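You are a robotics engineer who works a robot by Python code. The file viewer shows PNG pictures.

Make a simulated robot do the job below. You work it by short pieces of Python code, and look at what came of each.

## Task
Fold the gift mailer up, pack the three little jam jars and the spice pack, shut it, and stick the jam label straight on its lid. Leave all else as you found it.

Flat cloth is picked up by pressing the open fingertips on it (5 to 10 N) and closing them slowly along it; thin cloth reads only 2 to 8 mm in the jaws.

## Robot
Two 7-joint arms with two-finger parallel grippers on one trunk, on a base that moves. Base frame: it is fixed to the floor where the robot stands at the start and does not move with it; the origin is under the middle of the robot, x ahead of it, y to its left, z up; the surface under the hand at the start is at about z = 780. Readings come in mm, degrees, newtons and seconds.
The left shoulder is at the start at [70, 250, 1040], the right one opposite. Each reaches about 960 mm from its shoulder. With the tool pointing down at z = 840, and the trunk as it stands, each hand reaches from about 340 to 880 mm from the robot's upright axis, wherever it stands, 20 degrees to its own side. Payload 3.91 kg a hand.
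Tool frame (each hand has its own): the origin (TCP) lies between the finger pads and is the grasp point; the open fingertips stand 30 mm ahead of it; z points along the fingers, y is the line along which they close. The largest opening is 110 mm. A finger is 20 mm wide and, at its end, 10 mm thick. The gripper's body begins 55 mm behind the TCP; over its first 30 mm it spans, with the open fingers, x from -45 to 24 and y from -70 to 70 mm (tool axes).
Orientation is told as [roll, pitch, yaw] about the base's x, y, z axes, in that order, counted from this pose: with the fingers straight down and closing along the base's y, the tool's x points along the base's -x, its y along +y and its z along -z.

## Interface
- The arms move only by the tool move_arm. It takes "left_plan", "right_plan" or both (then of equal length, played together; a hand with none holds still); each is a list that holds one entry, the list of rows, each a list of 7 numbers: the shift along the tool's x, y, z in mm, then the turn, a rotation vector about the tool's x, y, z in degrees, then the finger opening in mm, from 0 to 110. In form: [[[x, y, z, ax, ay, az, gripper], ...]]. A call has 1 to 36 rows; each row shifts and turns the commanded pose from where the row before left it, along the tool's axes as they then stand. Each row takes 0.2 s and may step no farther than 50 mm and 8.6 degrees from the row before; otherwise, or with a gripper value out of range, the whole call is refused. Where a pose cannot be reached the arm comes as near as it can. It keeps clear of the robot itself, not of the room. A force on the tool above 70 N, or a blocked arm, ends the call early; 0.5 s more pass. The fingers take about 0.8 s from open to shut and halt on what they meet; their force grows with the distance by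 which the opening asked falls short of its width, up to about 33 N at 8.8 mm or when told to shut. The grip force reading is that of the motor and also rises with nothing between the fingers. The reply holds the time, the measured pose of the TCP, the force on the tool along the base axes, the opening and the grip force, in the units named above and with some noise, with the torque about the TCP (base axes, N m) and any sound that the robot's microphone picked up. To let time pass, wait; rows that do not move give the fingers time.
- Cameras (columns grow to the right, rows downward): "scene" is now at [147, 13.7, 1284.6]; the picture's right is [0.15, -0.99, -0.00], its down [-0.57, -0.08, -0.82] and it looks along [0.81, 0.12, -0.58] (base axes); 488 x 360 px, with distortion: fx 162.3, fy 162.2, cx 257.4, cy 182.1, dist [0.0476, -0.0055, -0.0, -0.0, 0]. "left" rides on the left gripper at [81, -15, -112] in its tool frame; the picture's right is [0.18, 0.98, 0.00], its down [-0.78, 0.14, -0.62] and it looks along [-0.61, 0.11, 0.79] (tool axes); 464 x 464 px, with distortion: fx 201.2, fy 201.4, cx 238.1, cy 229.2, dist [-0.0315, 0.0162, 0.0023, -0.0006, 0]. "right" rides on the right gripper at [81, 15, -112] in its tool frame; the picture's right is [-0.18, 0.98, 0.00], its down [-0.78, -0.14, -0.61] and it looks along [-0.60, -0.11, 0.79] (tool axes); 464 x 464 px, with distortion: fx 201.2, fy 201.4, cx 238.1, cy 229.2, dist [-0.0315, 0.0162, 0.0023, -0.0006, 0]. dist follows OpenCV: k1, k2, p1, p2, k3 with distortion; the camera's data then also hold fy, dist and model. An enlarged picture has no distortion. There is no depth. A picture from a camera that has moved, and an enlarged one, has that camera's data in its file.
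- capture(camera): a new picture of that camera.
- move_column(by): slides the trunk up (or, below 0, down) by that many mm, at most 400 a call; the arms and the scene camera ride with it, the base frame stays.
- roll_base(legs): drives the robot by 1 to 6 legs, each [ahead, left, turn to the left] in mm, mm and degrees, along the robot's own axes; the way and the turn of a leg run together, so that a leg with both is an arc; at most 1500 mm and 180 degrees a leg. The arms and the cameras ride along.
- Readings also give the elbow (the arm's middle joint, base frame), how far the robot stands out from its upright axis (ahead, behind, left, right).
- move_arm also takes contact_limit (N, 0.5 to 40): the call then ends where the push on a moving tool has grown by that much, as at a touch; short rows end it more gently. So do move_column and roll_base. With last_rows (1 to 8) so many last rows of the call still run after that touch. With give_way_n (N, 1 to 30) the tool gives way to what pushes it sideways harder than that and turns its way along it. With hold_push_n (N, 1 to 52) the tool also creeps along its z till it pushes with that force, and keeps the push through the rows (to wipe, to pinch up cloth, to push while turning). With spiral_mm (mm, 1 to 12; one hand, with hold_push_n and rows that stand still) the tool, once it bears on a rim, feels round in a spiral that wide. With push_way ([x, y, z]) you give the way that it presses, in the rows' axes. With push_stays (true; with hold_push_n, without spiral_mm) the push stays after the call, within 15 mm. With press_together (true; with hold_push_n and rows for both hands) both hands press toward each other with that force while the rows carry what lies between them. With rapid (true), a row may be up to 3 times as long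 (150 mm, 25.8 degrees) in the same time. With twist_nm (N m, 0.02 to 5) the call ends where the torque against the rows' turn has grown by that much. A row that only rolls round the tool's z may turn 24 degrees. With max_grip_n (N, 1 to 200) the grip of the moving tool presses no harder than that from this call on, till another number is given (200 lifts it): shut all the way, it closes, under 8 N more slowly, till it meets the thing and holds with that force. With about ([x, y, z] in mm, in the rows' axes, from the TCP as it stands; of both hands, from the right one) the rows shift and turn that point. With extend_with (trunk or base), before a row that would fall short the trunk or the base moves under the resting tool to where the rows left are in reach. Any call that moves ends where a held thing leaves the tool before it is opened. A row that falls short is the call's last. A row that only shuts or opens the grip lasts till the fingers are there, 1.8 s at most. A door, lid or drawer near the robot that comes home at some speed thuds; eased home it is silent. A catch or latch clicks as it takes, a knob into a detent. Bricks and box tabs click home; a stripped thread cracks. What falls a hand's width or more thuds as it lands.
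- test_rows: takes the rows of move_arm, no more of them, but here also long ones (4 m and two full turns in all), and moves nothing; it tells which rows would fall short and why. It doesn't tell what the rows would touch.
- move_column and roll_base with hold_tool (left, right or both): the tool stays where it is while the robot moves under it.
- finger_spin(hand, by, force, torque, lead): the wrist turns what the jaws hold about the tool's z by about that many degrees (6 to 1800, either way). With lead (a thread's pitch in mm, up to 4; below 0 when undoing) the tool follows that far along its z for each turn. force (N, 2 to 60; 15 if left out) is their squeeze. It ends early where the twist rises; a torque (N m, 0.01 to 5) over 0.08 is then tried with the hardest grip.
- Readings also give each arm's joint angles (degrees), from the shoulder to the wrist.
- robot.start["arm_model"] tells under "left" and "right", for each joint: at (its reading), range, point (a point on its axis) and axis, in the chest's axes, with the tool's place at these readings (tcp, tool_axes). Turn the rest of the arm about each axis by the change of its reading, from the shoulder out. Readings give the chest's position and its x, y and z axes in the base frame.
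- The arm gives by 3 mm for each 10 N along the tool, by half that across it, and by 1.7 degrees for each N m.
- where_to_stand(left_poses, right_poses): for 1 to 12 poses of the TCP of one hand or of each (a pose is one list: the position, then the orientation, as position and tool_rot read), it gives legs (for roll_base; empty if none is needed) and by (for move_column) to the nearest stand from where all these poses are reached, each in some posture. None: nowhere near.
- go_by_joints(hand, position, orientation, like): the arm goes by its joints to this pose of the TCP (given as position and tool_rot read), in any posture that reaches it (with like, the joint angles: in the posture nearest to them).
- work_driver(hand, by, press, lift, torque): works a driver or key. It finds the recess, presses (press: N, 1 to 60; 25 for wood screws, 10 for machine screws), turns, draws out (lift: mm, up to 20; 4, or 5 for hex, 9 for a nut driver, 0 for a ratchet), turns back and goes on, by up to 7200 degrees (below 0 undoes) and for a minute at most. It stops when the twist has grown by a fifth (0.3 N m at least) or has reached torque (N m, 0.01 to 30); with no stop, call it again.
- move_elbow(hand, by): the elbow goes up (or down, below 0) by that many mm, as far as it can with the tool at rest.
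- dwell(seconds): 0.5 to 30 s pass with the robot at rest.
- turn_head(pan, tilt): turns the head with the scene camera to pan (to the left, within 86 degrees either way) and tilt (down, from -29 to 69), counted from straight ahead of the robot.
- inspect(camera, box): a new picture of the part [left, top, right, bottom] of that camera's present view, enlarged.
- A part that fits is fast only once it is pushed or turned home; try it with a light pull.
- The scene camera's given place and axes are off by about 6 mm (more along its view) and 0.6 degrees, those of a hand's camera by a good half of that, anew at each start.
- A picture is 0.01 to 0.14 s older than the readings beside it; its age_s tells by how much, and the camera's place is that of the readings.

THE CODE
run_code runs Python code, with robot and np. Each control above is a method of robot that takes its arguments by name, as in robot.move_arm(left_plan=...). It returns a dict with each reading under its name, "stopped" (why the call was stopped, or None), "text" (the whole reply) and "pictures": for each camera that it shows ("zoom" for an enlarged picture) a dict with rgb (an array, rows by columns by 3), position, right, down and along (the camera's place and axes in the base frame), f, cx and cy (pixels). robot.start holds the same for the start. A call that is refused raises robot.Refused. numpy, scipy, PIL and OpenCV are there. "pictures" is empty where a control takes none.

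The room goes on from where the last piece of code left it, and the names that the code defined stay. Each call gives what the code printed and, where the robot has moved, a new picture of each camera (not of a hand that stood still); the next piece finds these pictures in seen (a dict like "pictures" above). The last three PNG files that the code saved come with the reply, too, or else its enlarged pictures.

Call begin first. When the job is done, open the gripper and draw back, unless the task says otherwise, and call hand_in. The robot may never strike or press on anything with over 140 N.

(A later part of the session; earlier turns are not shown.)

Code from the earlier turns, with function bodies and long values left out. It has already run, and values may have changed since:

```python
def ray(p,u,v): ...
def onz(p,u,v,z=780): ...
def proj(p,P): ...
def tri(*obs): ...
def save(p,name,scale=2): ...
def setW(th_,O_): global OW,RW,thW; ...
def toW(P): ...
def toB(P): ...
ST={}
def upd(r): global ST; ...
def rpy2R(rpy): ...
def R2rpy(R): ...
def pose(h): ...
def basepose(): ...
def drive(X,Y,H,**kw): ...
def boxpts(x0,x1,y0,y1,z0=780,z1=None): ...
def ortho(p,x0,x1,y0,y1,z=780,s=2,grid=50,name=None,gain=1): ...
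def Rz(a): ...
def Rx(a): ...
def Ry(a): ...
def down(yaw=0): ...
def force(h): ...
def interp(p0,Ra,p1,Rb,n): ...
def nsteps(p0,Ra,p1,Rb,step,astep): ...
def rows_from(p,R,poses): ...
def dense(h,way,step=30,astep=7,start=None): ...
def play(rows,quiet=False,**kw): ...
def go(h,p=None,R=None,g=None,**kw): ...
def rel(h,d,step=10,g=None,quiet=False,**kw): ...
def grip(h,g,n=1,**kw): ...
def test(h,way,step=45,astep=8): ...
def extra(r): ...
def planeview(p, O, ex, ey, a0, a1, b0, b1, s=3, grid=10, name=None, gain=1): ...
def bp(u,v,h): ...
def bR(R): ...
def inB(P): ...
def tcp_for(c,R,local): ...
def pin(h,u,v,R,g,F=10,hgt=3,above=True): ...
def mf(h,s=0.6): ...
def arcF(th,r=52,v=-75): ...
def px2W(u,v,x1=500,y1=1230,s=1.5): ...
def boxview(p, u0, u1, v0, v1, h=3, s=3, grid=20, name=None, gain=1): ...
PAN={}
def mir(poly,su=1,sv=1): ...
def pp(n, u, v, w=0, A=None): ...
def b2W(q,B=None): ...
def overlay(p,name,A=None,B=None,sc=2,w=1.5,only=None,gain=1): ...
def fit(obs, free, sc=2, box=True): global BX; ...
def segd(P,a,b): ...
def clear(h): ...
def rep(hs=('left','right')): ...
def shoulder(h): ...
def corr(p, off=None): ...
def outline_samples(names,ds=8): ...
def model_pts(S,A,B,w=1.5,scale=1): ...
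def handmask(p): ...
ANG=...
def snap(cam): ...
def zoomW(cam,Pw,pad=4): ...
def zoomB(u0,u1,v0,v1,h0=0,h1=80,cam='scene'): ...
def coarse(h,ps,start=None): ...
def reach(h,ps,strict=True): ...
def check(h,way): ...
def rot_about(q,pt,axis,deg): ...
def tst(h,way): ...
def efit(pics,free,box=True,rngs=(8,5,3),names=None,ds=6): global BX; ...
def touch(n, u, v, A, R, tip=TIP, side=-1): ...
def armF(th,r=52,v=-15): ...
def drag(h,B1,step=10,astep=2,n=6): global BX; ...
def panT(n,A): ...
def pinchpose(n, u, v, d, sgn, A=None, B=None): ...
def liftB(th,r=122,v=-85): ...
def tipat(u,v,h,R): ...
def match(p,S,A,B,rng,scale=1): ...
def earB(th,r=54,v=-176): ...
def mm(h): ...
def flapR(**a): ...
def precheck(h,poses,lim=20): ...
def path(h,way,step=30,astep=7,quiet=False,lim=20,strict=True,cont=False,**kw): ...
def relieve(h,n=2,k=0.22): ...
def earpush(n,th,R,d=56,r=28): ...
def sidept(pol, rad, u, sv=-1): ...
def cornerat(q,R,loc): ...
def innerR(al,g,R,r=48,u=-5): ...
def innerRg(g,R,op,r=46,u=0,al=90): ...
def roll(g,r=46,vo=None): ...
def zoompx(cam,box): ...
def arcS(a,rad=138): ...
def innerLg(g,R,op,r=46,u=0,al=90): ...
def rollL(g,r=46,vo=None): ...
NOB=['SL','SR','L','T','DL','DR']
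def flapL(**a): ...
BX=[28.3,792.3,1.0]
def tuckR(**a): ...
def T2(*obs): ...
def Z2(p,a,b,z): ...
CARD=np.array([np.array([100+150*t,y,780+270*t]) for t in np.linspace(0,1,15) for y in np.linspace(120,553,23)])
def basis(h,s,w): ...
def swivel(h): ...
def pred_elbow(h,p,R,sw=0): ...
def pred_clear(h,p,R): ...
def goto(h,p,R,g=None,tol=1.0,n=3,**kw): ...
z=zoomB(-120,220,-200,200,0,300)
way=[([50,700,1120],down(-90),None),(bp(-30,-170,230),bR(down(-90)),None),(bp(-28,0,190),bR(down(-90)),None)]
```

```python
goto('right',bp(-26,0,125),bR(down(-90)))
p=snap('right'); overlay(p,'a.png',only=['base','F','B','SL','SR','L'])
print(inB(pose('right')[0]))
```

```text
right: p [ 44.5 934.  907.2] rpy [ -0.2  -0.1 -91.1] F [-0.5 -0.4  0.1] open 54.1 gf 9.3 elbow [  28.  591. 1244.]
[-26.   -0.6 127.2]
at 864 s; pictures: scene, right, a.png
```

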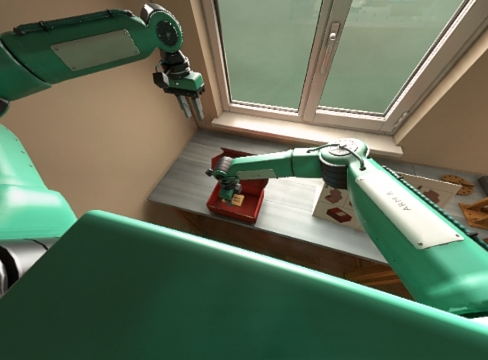

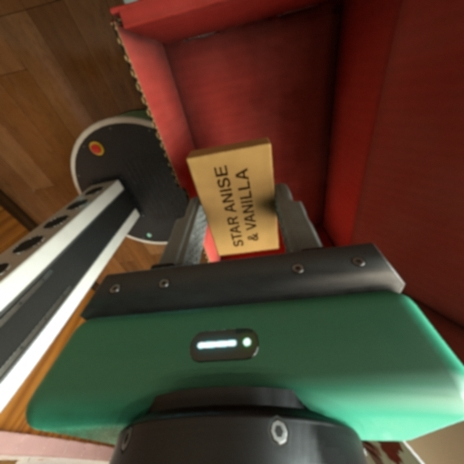

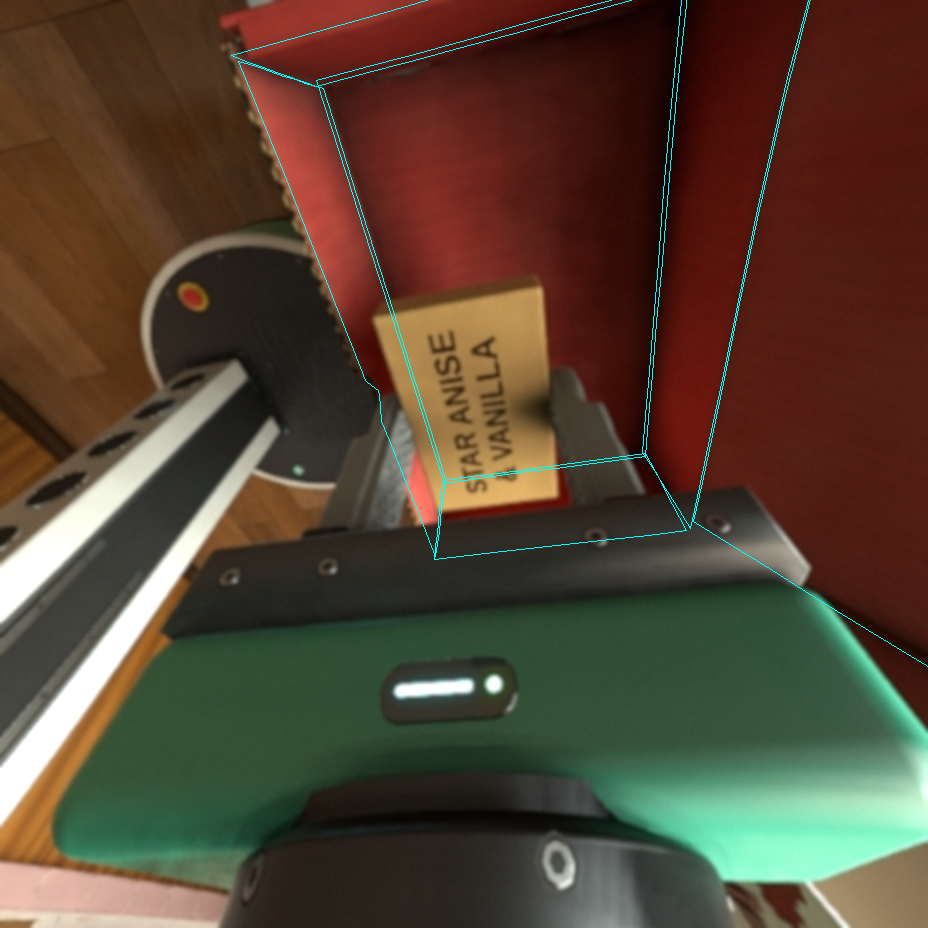

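```python
r=go('right',bp(-26,0,55),bR(down(-90)),step=10,contact_limit=4)
print(inB(pose('right')[0]))
if not r['stopped']:
    r=rel('right',[0,0,-24],step=3,contact_limit=2.5)
print(inB(pose('right')[0]), mf('right'))
```

```text
right: p [ 44.4 933.7 834.5] rpy [  0.    0.4 -90.5] F [ 0.6 -0.5  0.1] open 54.1 gf 10.4 elbow [   7.  597. 1187.]
[-26.1  -1.   54.5]
  >> stopped in row 8 (right hand): the force on the tool changed by as much as was asked; the commanded pose now lies on the row's line, as far along as the tool got
  STOP: stopped in row 8 (right hand): the force on the tool changed by as much as was asked; the commanded pose now lies on the row's line, as far along as the tool got
 right: p [ 45.2 934.9 815. ] rpy [  0.    0.2 -90.5] F [ 0.8 -0.4  1.5] open 54.1 gf 10.2 elbow [  -0.  603. 1177.]
[-25.3   0.3  35. ] [-0.  -0.3  0.2]
at 870 s; pictures: scene, right
```

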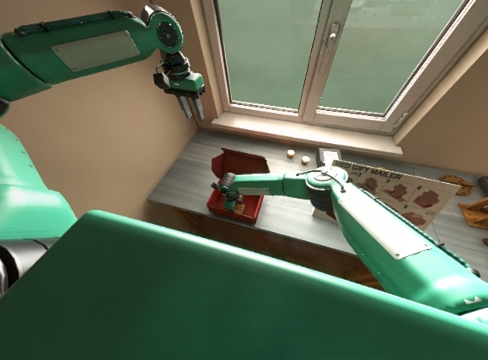

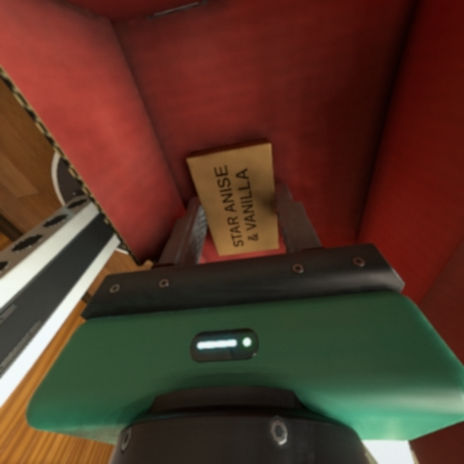

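```python
grip('right',63,n=3)
r=go('right',bp(-26,0,190),bR(down(-90)),step=20)
p=snap('right'); save(p,'a.png')
```

```text
right: p [ 45.1 934.7 814.8] rpy [ -0.1   0.2 -90.5] F [-0.9  0.4  0.3] open 62.9 gf 0.1 elbow [  -0.  603. 1177.]
 right: p [ 43.  933.  970.3] rpy [  0.    0.3 -90.9] F [-0.5  0.2 -0.5] open 62.9 gf 0.0 elbow [  39.  574. 1268.]
at 873 s; pictures: scene, right, a.png
```

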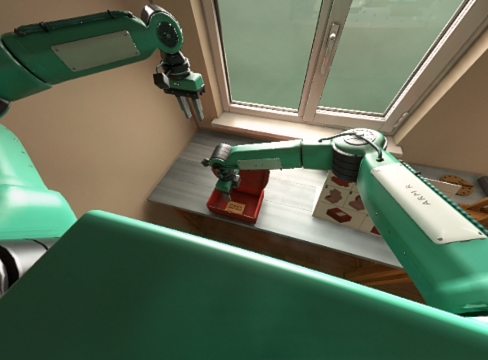

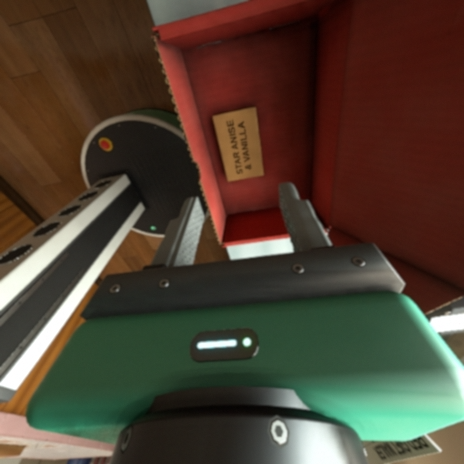

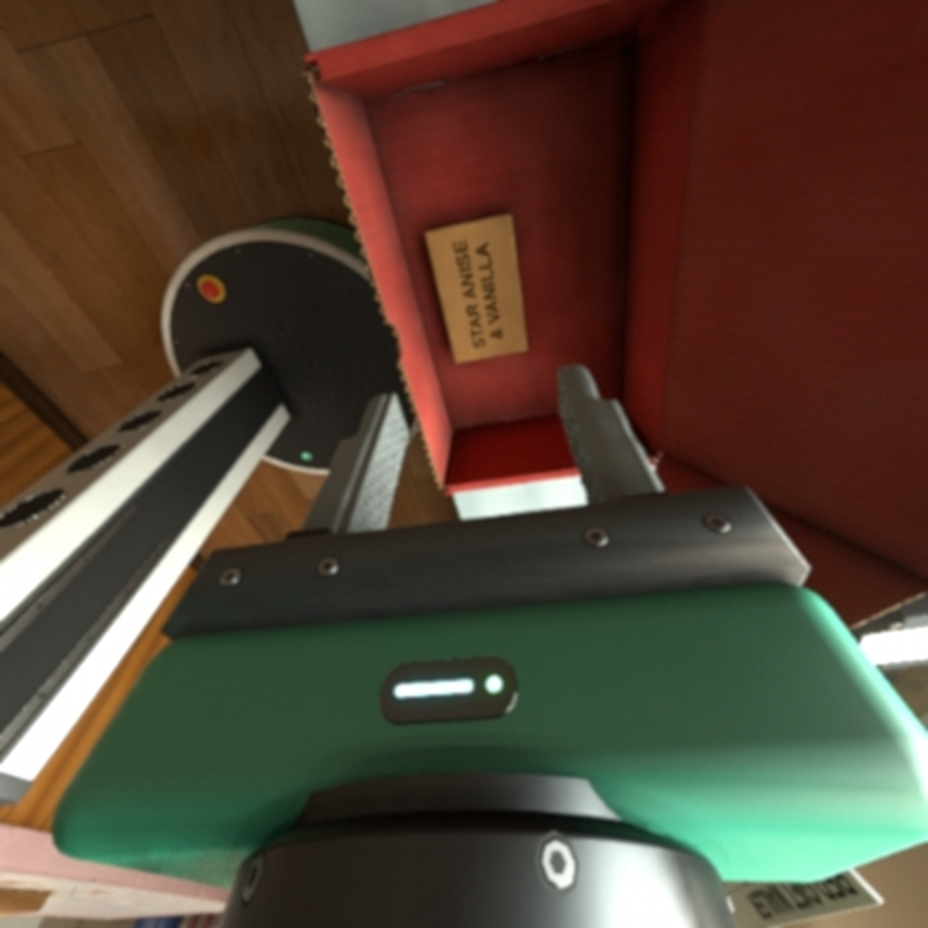

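```python
way=[(bp(-30,-170,250),bR(down(-90)),None),([50,700,1140],down(-70),None),([110,520,1230],down(0),None)]
check('right',way)
r=path('right',way)
print(ST['stands out'], basepose())
```

```text
right card 171 wall 456 reach 613 ok
 right: p [ 108.1  517.7 1231.5] rpy [ 0.  -0.1 -0.2] F [ 0.5 -0.4 -0.7] open 62.9 gf 0.0 elbow [ -43.  178. 1406.]
[615.0, 290.0, 671.0, 593.0] (np.float64(-404.0208487255771), np.float64(696.2190271710939), np.float64(0.6000000000000014))
at 877 s; pictures: scene, right
```

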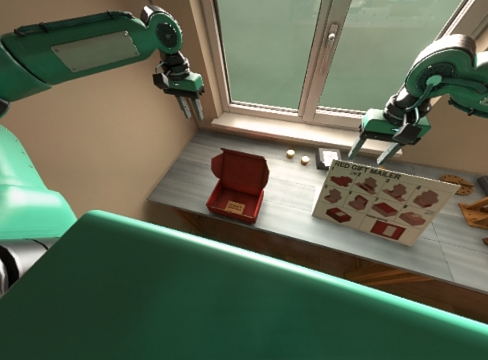

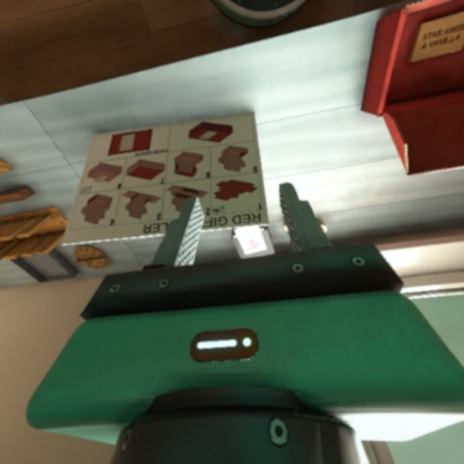

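```python
p=snap('scene')
z=zoompx('scene',[130,170,488,350]); save(z,'a.png',2)
ortho(p,-400,700,-300,1400,z=0,s=0.6,grid=100,name='b.png',gain=2)
print([ (k) for k in ST.keys()])
```

```text
['stopped', 'text', 't', 'left_position', 'left_tool_rot', 'left_contact_force', 'left_mean force', 'left_moment', 'left_opening', 'left_grip_force', 'left_joint angles', 'left_elbow', 'right_position', 'right_tool_rot', 'right_contact_force', 'right_mean force', 'right_moment', 'right_opening', 'right_grip_force', 'right_joint angles', 'right_elbow', 'trunk travel left (down, up)', 'robot x, y, heading', 'stands out', 'chest position', 'chest axes', 'head pan, tilt', "right joints allow a turn about the tool's z of", 'stopped in row 15 (right hand)', 'right hand out of reach, approached as far as the arm can', "left joints allow a turn about the tool's z of", 'stopped in row 8 (left hand)', 'stopped in row 4 (left hand)', 'left_still pressing with', 'heard', 'stopped in row 4 (right hand)', 'right_still pressing with', 'stopped in row 8 (right hand)']
at 877 s; pictures: a.png, b.png
```

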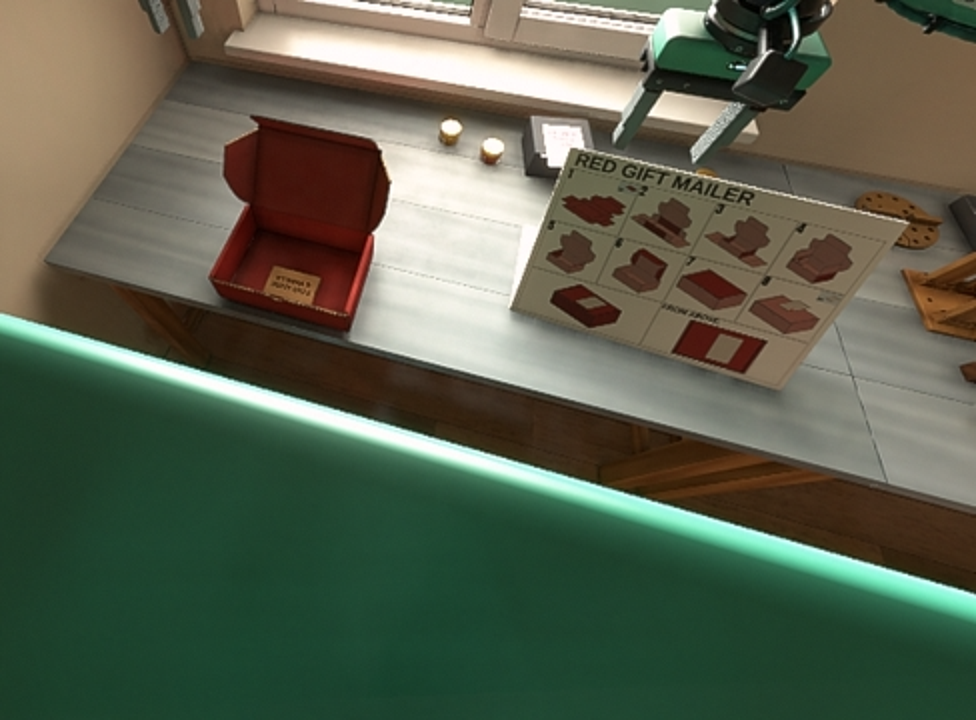

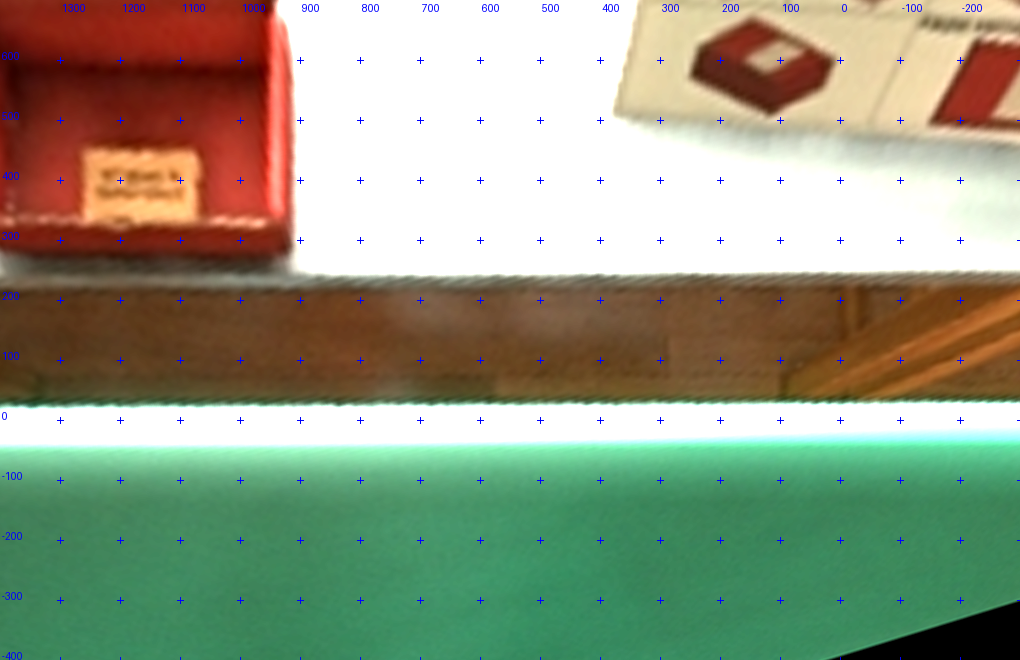

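```python
drive(-240,525,0)
rep()
way=[([420,740,1160],down(0),80),([470,723,1000],down(0),80)]
check('left',way); print(swivel('left'),swivel('right'))
```

```text
drive None [-237.1  528.2    0.1] [614.0, 290.0, 672.0, 591.0]
 left: p [ 318.   894.9 1240.9] rpy [-0.1  0.1 -0.3] F [ 0.3 -0.  -0.7] open 35.7 gf 0.1 elbow [  25. 1122. 1403.]
 right: p [ 271.7  346.8 1232.4] rpy [-0.1 -0.1 -0.2] F [-0.8  0.3 -0.7] open 62.9 gf 0.1 elbow [ 118.    7. 1406.]
left card 187 wall 231 reach 657 ok
5.555197253670391 2.3422852973813413
at 880 s; pictures: scene, right, left
```

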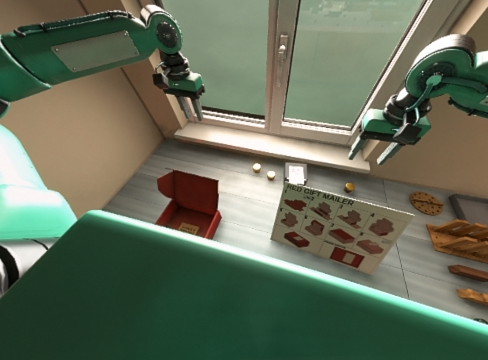

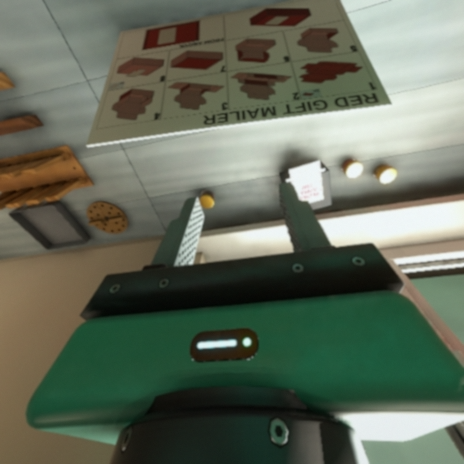

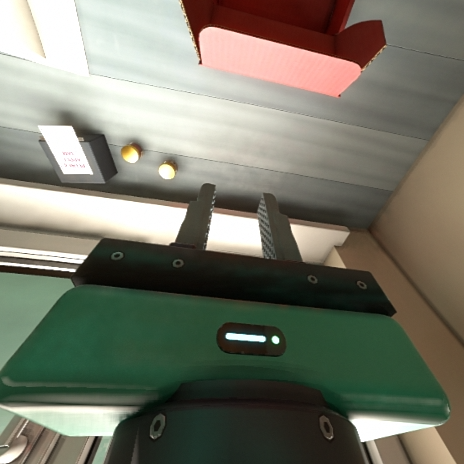

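```python
path('left',[([420,740,1160],down(0),80),([470,723,1000],down(0),80)],quiet=True)
goto('left',np.array([478,723,900.]),down(0),80)
p=snap('left'); J1=p
ortho(p,390,540,580,790,z=823,s=4,grid=25,name='a.png')
```

```text
left: p [479.1 722.2 899.2] rpy [-0.1  0.2 -0.1] F [-0.9 -0.8 -0.4] open 79.7 gf 0.0 elbow [ 192.  911. 1247.]
at 889 s; pictures: scene, left, a.png
```

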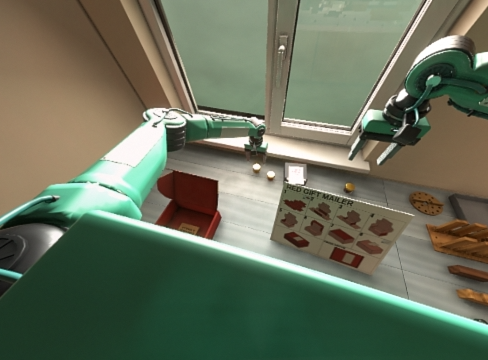

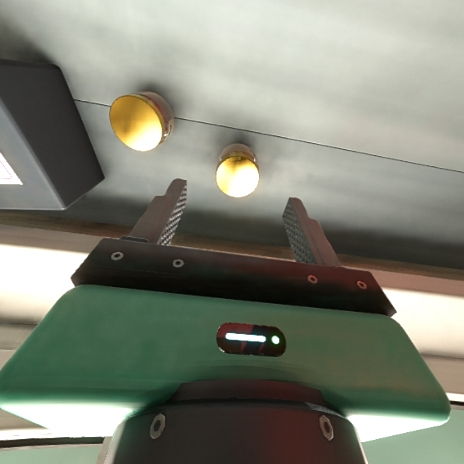

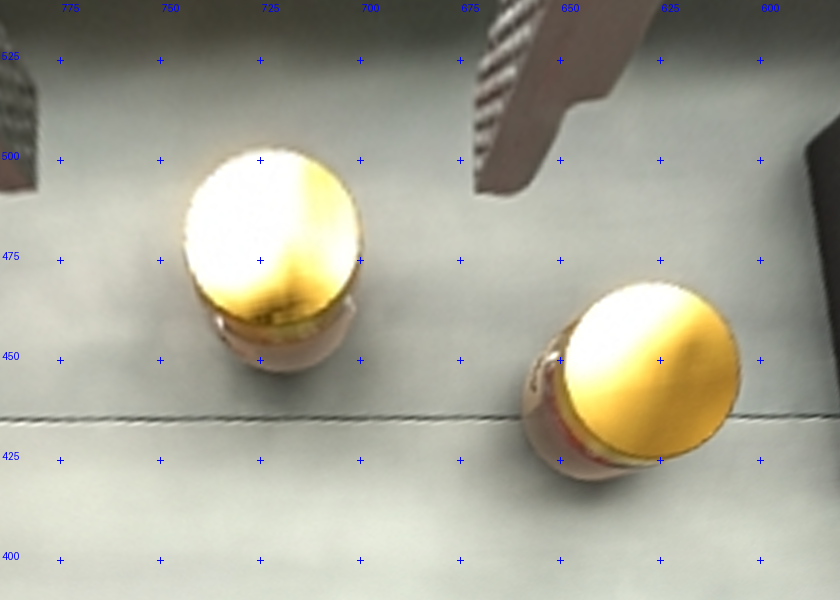

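```python
goto('left',np.array([481,722,865.]),down(0),70)
r=go('left',[481,722,820],down(0),70,step=8,contact_limit=3)
if not r['stopped']:
    grip('left',0,n=8,max_grip_n=15)
```

```text
left: p [481.1 721.8 865.6] rpy [ 0.1  0.1 -0.1] F [-0.5  1.  -0.5] open 69.7 gf 0.0 elbow [ 197.  894. 1229.]
 left: p [480.7 722.3 819.8] rpy [-0.1 -0.4 -0.1] F [ 1.  -1.   0.4] open 69.7 gf 0.2 elbow [ 193.  875. 1195.]
 left: p [480.9 722.6 820.1] rpy [-0.2  0.  -0.1] F [-0.5  0.2  0.5] open 44.5 gf 12.6 elbow [ 191.  875. 1194.]
at 899 s; pictures: scene, left
```

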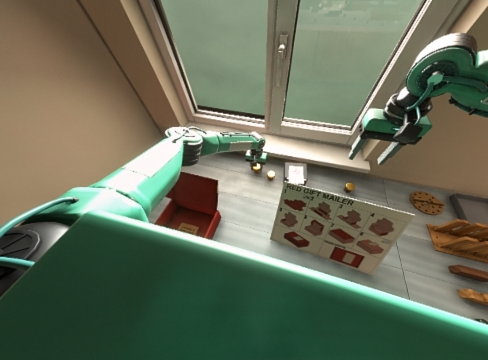

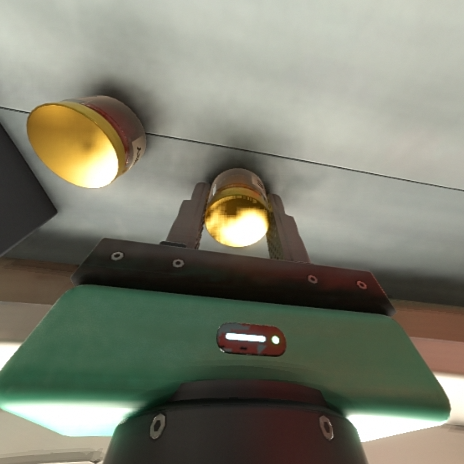

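```python
R=bR(down(0))
way=[([478,722,880],down(0),None),([440,730,1000],down(0),None),([400,760,1150],down(0),None),(bp(20,40,370),R,None),(bp(25,66,200),R,None)]
check('left',way)
r=path('left',way,step=25,quiet=True)
goto('left',bp(30,66,140),R)
print(mf('left'))
p=snap('left'); overlay(p,'a.png',only=['base','F','B','SL','SR','L','PL','IL','DL'])
```

```text
left card 172 wall 163 reach 714 ok
 left: p [ 100.9 1000.6  920.3] rpy [-0.2  0.  -0.6] F [ 0.1  0.3 -1.1] open 44.5 gf 12.4 elbow [-147. 1178. 1326.]
[ 0.   0.6 -0.8]
at 913 s; pictures: scene, left, a.png
```

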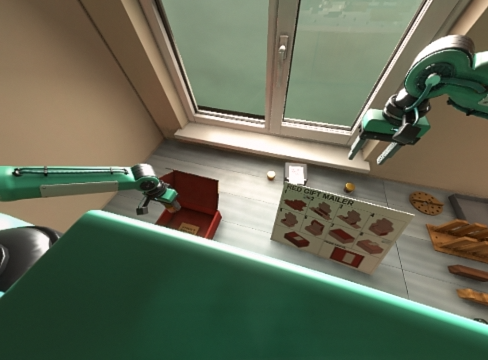

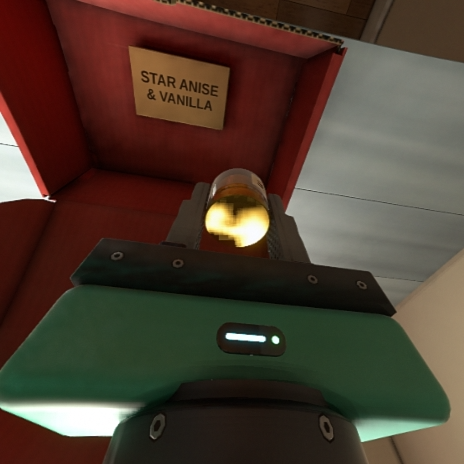

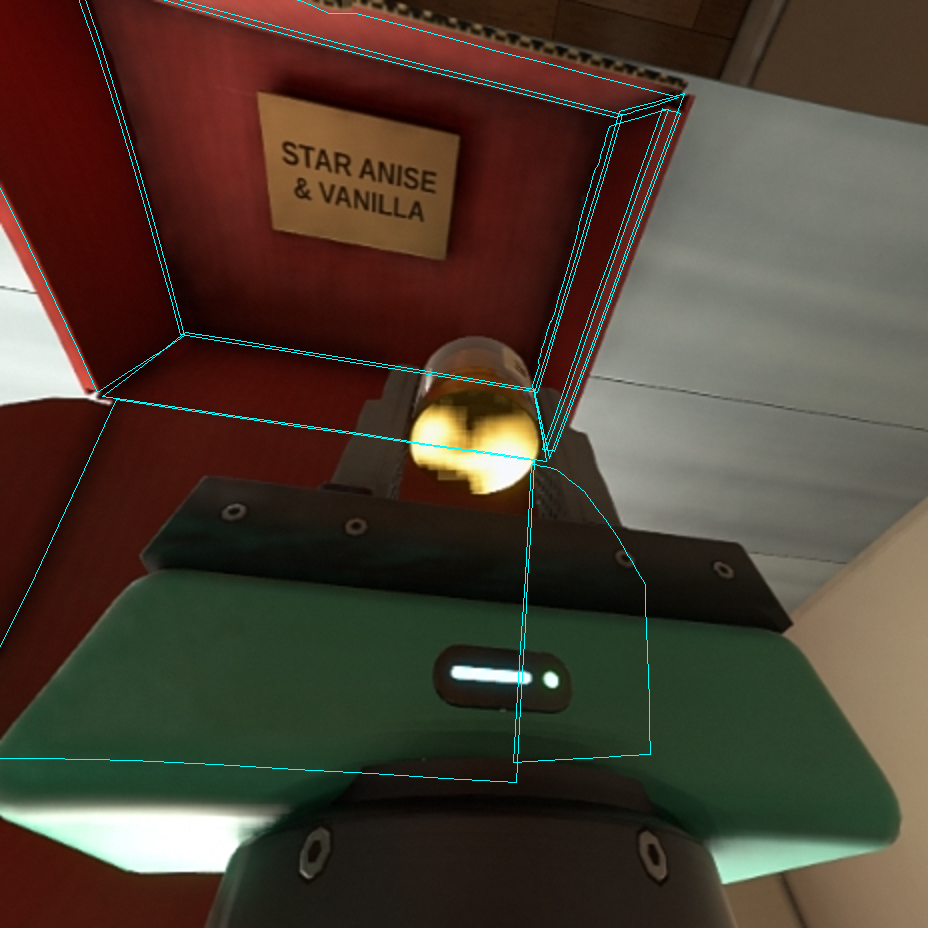

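```python
def putjar(h,u,v,h0=43):
    R=bR(down(0))
    r=go(h,bp(u,v,h0+14),R,step=10,contact_limit=4,quiet=True); print(inB(pose(h)[0]))
    if r['stopped']: return False
    q=inB(pose(h)[0]); 
    r=go(h,bp(u,v,h0-5),R,step=3,contact_limit=2.5,quiet=True); q=inB(pose(h)[0]); print(q,mf(h))
    if not r['stopped'] or abs(q[2]-h0)>3: return False
    grip(h,53,n=3)
    go(h,bp(u,v,110),R,step=12,contact_limit=4,quiet=True)
    go(h,bp(u-10,v*0.7,200),R)
    return True
print(putjar('left',32,65))
save(snap('left'),'a.png')
```

```text
[33.7 64.9 58.8]
  >> stopped in row 7 (left hand): the force on the tool changed by as much as was asked; the commanded pose now lies on the row's line, as far along as the tool got
  STOP: stopped in row 7 (left hand): the force on the tool changed by as much as was asked; the commanded pose now lies on the row's line, as far along as the tool got
[31.3 64.8 42. ] [-0.4 -0.3  0.4]
 left: p [102.7 999.1 821.9] rpy [ 0.1  0.3 -0.6] F [ 0.4 -0.6 -0.8] open 52.6 gf 0.1 elbow [ -83. 1169. 1288.]
 left: p [ 92.7 979.1 980.4] rpy [ 0.1  0.  -1.1] F [-0.1  0.7  0.8] open 52.6 gf 0.0 elbow [-181. 1177. 1326.]
True
at 925 s; pictures: scene, left, a.png
```

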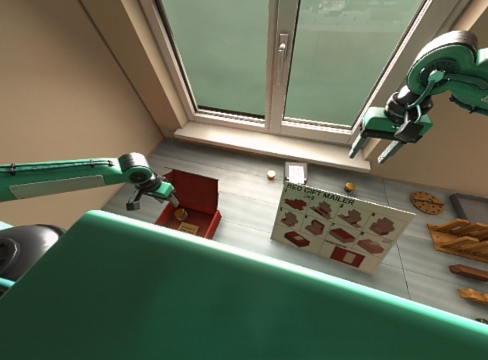

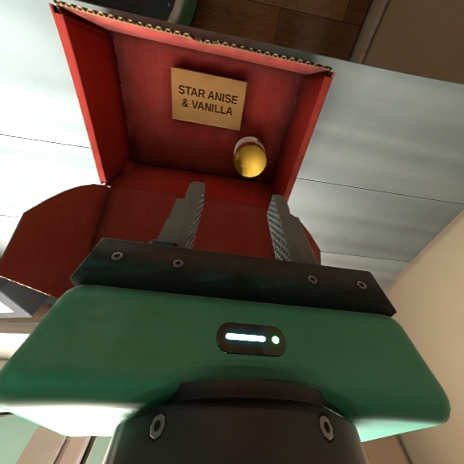

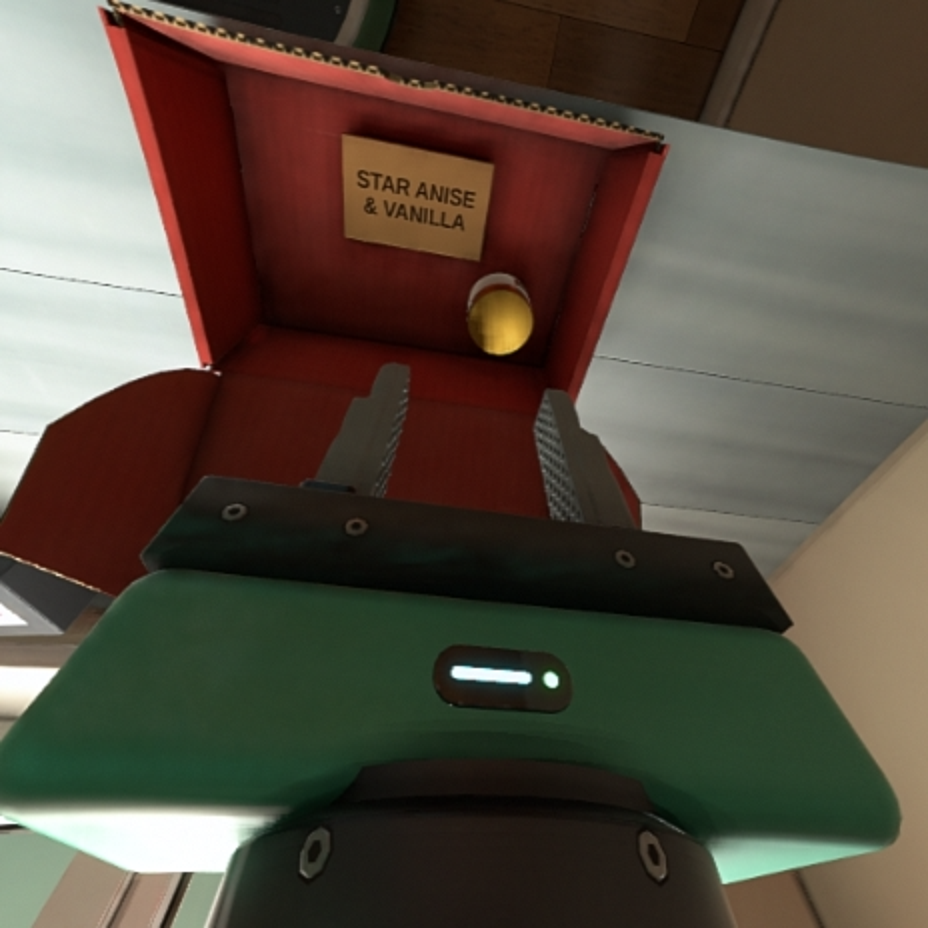

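```python
R=bR(down(0))
way=[(bp(20,30,370),R,66),([400,720,1150],down(0),66),([440,635,1000],down(0),66)]
check('left',way+[([447,627,820],down(0),66)])
path('left',way,quiet=True)
goto('left',np.array([447.5,627.5,885.]),down(0),66)
p=snap('left')
ortho(p,390,500,540,690,z=823,s=5,grid=25,name='a.png')
```

```text
left card 99 wall 163 reach 710 ok
 left: p [447.3 628.  883.6] rpy [ 0.1 -0.1  0.1] F [ 0.1  0.2 -0.5] open 65.5 gf 0.0 elbow [ 199.  873. 1214.]
at 936 s; pictures: scene, left, a.png
```

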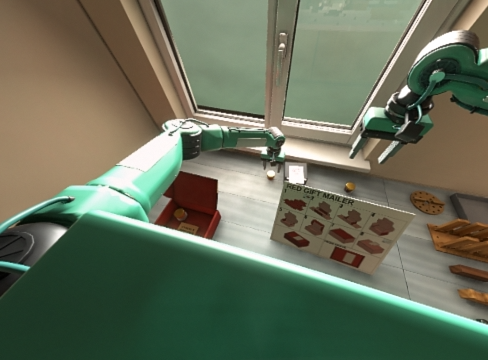

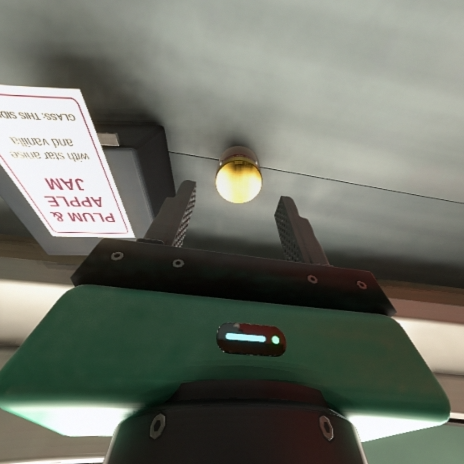

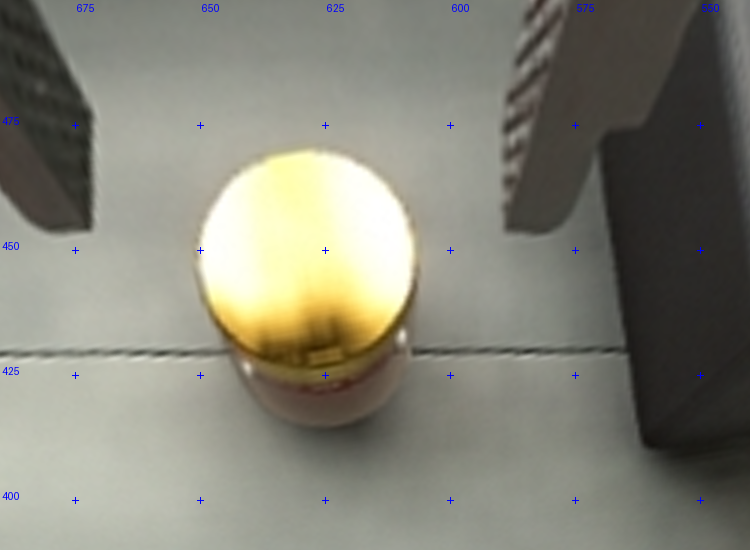

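```python
LB1=p
r=go('left',[448.2,628.5,820],down(0),64,step=8,contact_limit=3)
if not r['stopped']:
    grip('left',0,n=8,max_grip_n=15)
    if 42<ST['left_opening']<48:
        R=bR(down(0))
        way=[([448,632,880],down(0),None),([440,650,1000],down(0),None),([400,730,1150],down(0),None),(bp(20,0,370),R,None),(bp(25,0,200),R,None)]
        r=path('left',way,step=25,quiet=True)
        goto('left',bp(31,0,130),R)
        print(mf('left'))
        p=snap('left'); overlay(p,'a.png',only=['base','F','B','SL','SR','L'])
```

```text
left: p [447.5 625.1 818.8] rpy [-0.1  0.1  0.1] F [ 0.  -0.2  0.9] open 63.6 gf 0.0 elbow [ 192.  842. 1176.]
 left: p [447.8 625.4 818.8] rpy [-0.1  0.2 -0.1] F [ 0.3 -0.6  1.2] open 44.3 gf 13.0 elbow [ 194.  841. 1174.]
 left: p [100.9 933.5 910.6] rpy [ 0.2  0.1 -1. ] F [ 0.3 -0.1 -0.3] open 44.3 gf 12.5 elbow [-104. 1169. 1300.]
[-0.1 -0.2 -1. ]
at 953 s; pictures: scene, left, a.png
```

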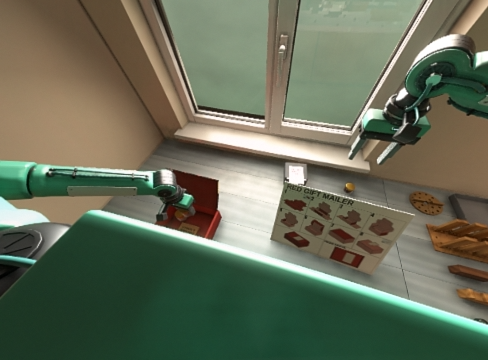

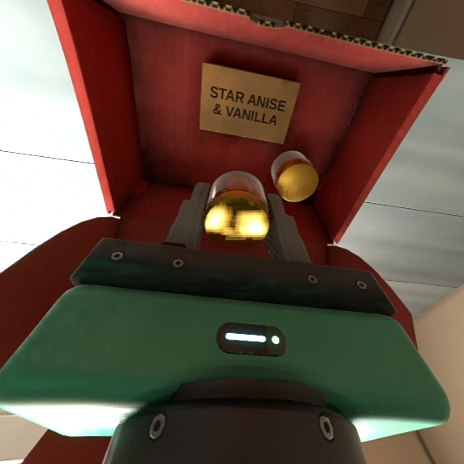

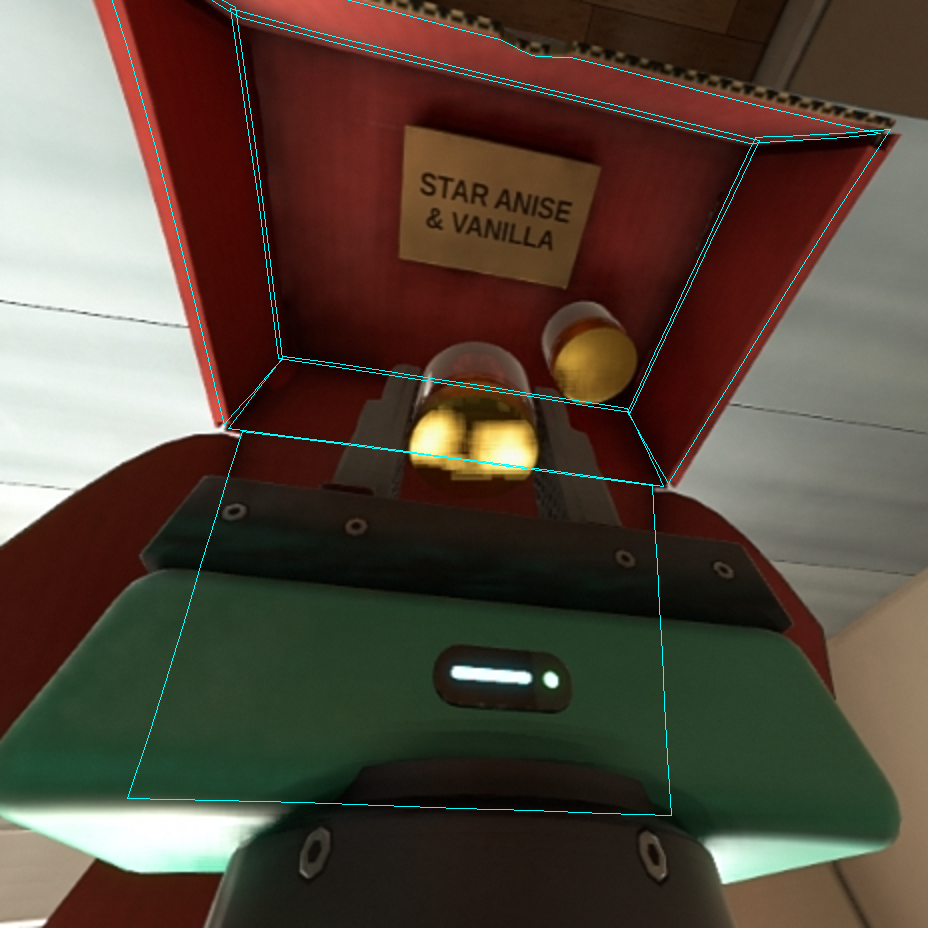

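```python
print(putjar('left',32,-0.5,h0=42))
save(snap('left'),'a.png')
```

```text
[31.3  0.1 55.3]
  >> stopped in row 7 (left hand): the force on the tool changed by as much as was asked; the commanded pose now lies on the row's line, as far along as the tool got
  STOP: stopped in row 7 (left hand): the force on the tool changed by as much as was asked; the commanded pose now lies on the row's line, as far along as the tool got
[31.5  0.5 41.1] [-0.4 -0.   0.4]
 left: p [102.5 933.9 821.2] rpy [-0.3  0.1 -0.4] F [ 0.2 -1.   0.1] open 53.3 gf 0.1 elbow [ -54. 1152. 1270.]
 left: p [ 94.8 928.9 977.7] rpy [ 0.3 -0.2 -1. ] F [-0.7 -0.5 -0.8] open 53.3 gf 0.1 elbow [-139. 1178. 1318.]
True
at 965 s; pictures: scene, left, a.png
```

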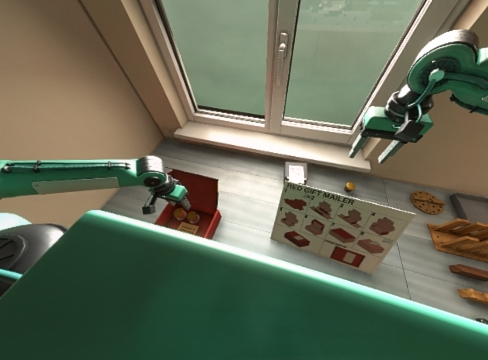

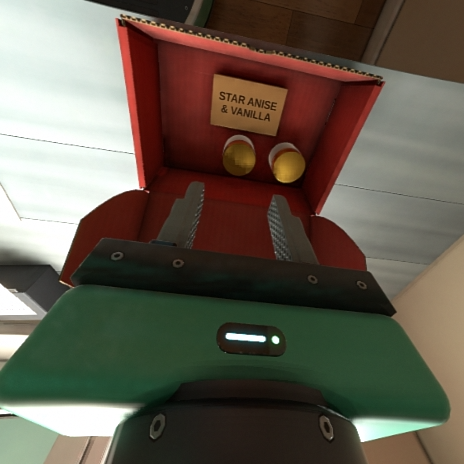

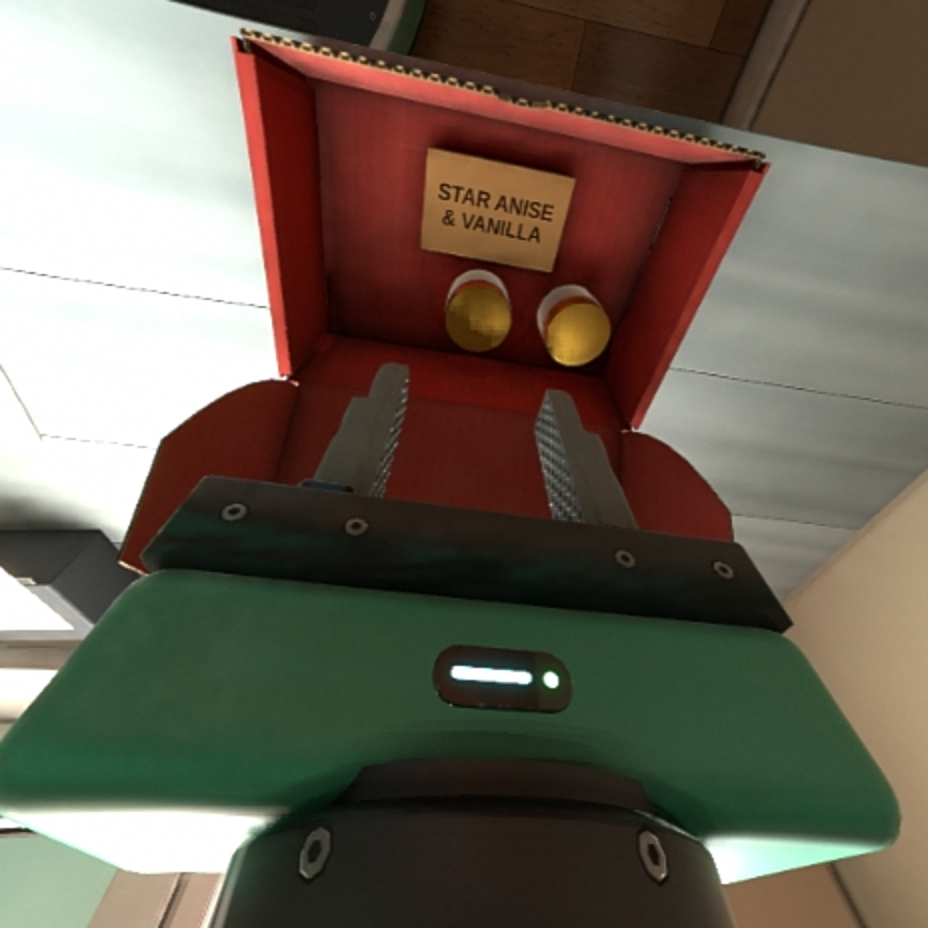

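```python
path('left',[(bp(20,0,380),down(0),None),([200,930,1230],down(0),None)])
print(swivel('right'), ST['trunk travel left (down, up)'], ST['chest position'])
for z in (1100,1000,900,820):
  for sw in (0,10,20,33,45,60,80):
    p=np.array([474,208,z]);R=down(0)
    s,e,w,d=pred_elbow('right',p,R,sw)
    dc=min((segd(CARD,s,e)-70).min(),(segd(CARD,e,w)-55).min(),(segd(CARD,w,p-70*R[:,2])-62).min())
    print(z,sw,e.round(),round(d),round(dc))
```

```text
left: p [ 198.9  934.1 1233.3] rpy [-0.6  0.1  0.1] F [ 0.8 -0.   0.6] open 53.3 gf 0.1 elbow [ -83. 1168. 1353.]
1.4532189890453788 [-767.0, 173.0] [506.5, 587.1, 1336.8]
1100 0 [ 149.   33. 1314.] 646 192
1100 10 [ 152.   36. 1350.] 646 192
1100 20 [ 155.   45. 1385.] 646 192
1100 33 [ 161.   66. 1428.] 646 192
1100 45 [ 166.   94. 1461.] 646 192
1100 60 [ 173.  137. 1494.] 646 192
1100 80 [ 183.  205. 1519.] 646 192
1000 0 [ 150.   44. 1264.] 661 132
1000 10 [ 158.   47. 1298.] 661 150
1000 20 [ 166.   56. 1330.] 661 163
1000 33 [ 177.   76. 1369.] 661 163
1000 45 [ 187.  102. 1400.] 661 163
1000 60 [ 199.  143. 1429.] 661 163
1000 80 [ 211.  207. 1451.] 661 163
900 0 [ 153.   71. 1214.] 690 63
900 10 [ 164.   73. 1242.] 690 79
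900 20 [ 175.   81. 1268.] 690 94
900 33 [ 189.   98. 1300.] 690 110
900 45 [ 201.  121. 1325.] 690 122
900 60 [ 215.  156. 1349.] 690 132
900 80 [ 227.  212. 1366.] 690 139
820 0 [ 156.  108. 1172.] 723 12
820 10 [ 167.  110. 1193.] 723 26
820 20 [ 178.  116. 1213.] 723 39
820 33 [ 191.  130. 1236.] 723 54
820 45 [ 203.  147. 1255.] 723 66
820 60 [ 215.  175. 1273.] 723 77
820 80 [ 226.  219. 1285.] 723 85
at 968 s; pictures: scene, left
```

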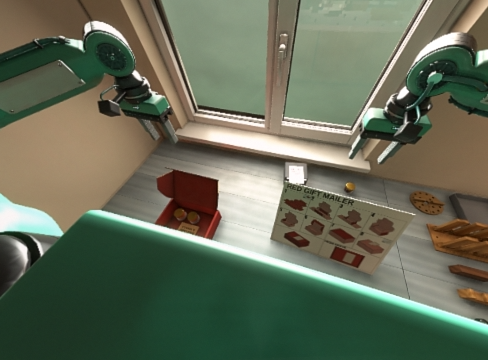

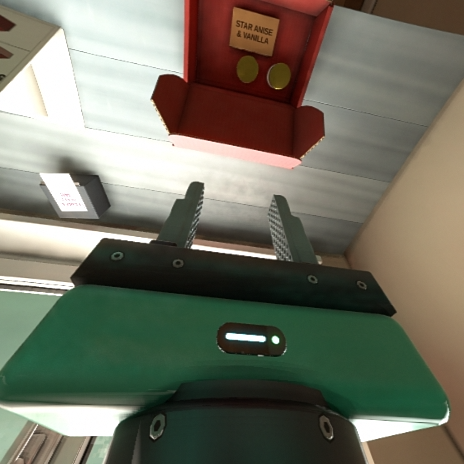

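```python
path('right',[([440,230,1200],down(0),68),([470,210,1060],down(0),68)],quiet=True)
print(swivel('right'),clear('right'))
r=upd(robot.move_elbow(hand='right',by=110)); print(r['stopped']); rep(['right']); print(swivel('right'),clear('right'))
go('right',[472,208,950],down(0),68); print(swivel('right'),clear('right'))
p=snap('right')
ortho(p,400,550,130,290,z=823,s=5,grid=25,name='a.png')
```

```text
7.019867165159963 (172, 1147)
None
 right: p [ 470.5  213.1 1059.2] rpy [-0.1 -0.1 -0.2] F [-0.8 -0.4  0. ] open 67.6 gf 0.1 elbow [ 169.   77. 1424.]
38.08030137919525 (172, 1147)
 right: p [470.3 205.2 946.9] rpy [-0.1  0.   0.4] F [-0.5  0.1 -0.1] open 67.6 gf 0.0 elbow [ 176.   72. 1324.]
27.827890446024693 (136, 1154)
at 974 s; pictures: scene, right, a.png
```

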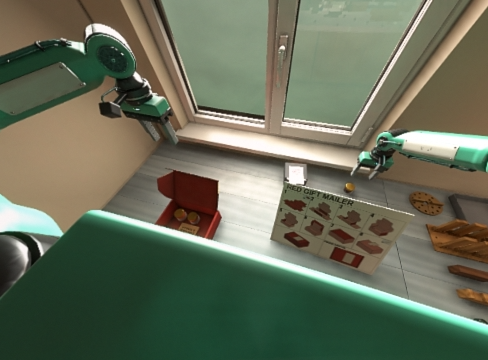

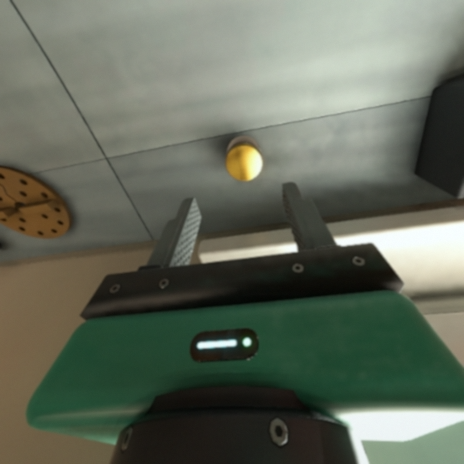

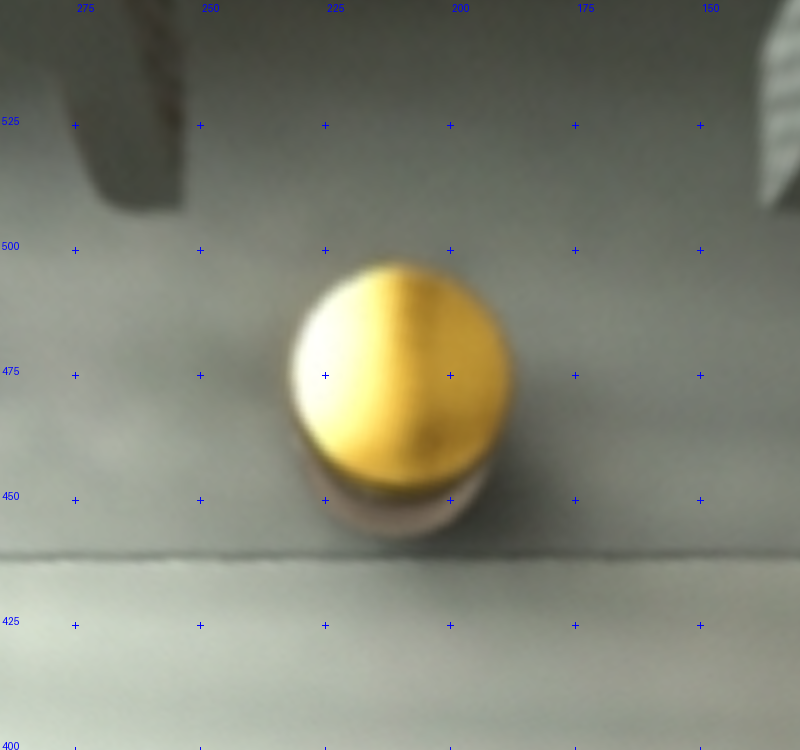

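```python
go('right',[475,209.5,880],down(0),68); print(swivel('right'),clear('right'))
r=upd(robot.move_elbow(hand='right',by=60)); print(r['stopped'],swivel('right'),clear('right'))
goto('right',np.array([475,209.5,865.]),down(0),68); print(swivel('right'),clear('right'))
r=go('right',[475,209.5,820],down(0),68,step=8,contact_limit=3); print(swivel('right'),clear('right'))
if not r['stopped']:
    grip('right',0,n=8,max_grip_n=15)
```

```text
right: p [476.9 208.5 883.5] rpy [ 0.3  0.1 -0.3] F [-0.3  0.4  0.9] open 67.6 gf 0.0 elbow [ 183.   99. 1277.]
27.981940662888828 (94, 1152)
None 49.65760437548855 (116, 1152)
 right: p [474.4 209.8 865. ] rpy [-0.2  0.2  0.3] F [-0.2 -1.   0.3] open 67.6 gf 0.1 elbow [ 197.  127. 1296.]
42.735174799586 (96, 1149)
 right: p [476.1 211.8 820. ] rpy [ 0.5 -0.1 -0.3] F [ 0.2 -1.2  0.1] open 67.6 gf 0.0 elbow [ 190.  126. 1239.]
  !!! clearance card/wall right (55, 1150)
31.737807555709175 (55, 1150)
 right: p [475.8 212.1 820. ] rpy [ 0.3 -0.2 -0.2] F [ 1.2 -0.8 -0.5] open 44.4 gf 16.0 elbow [ 189.  127. 1242.]
  !!! clearance card/wall right (56, 1149)
at 986 s; pictures: scene, right
```

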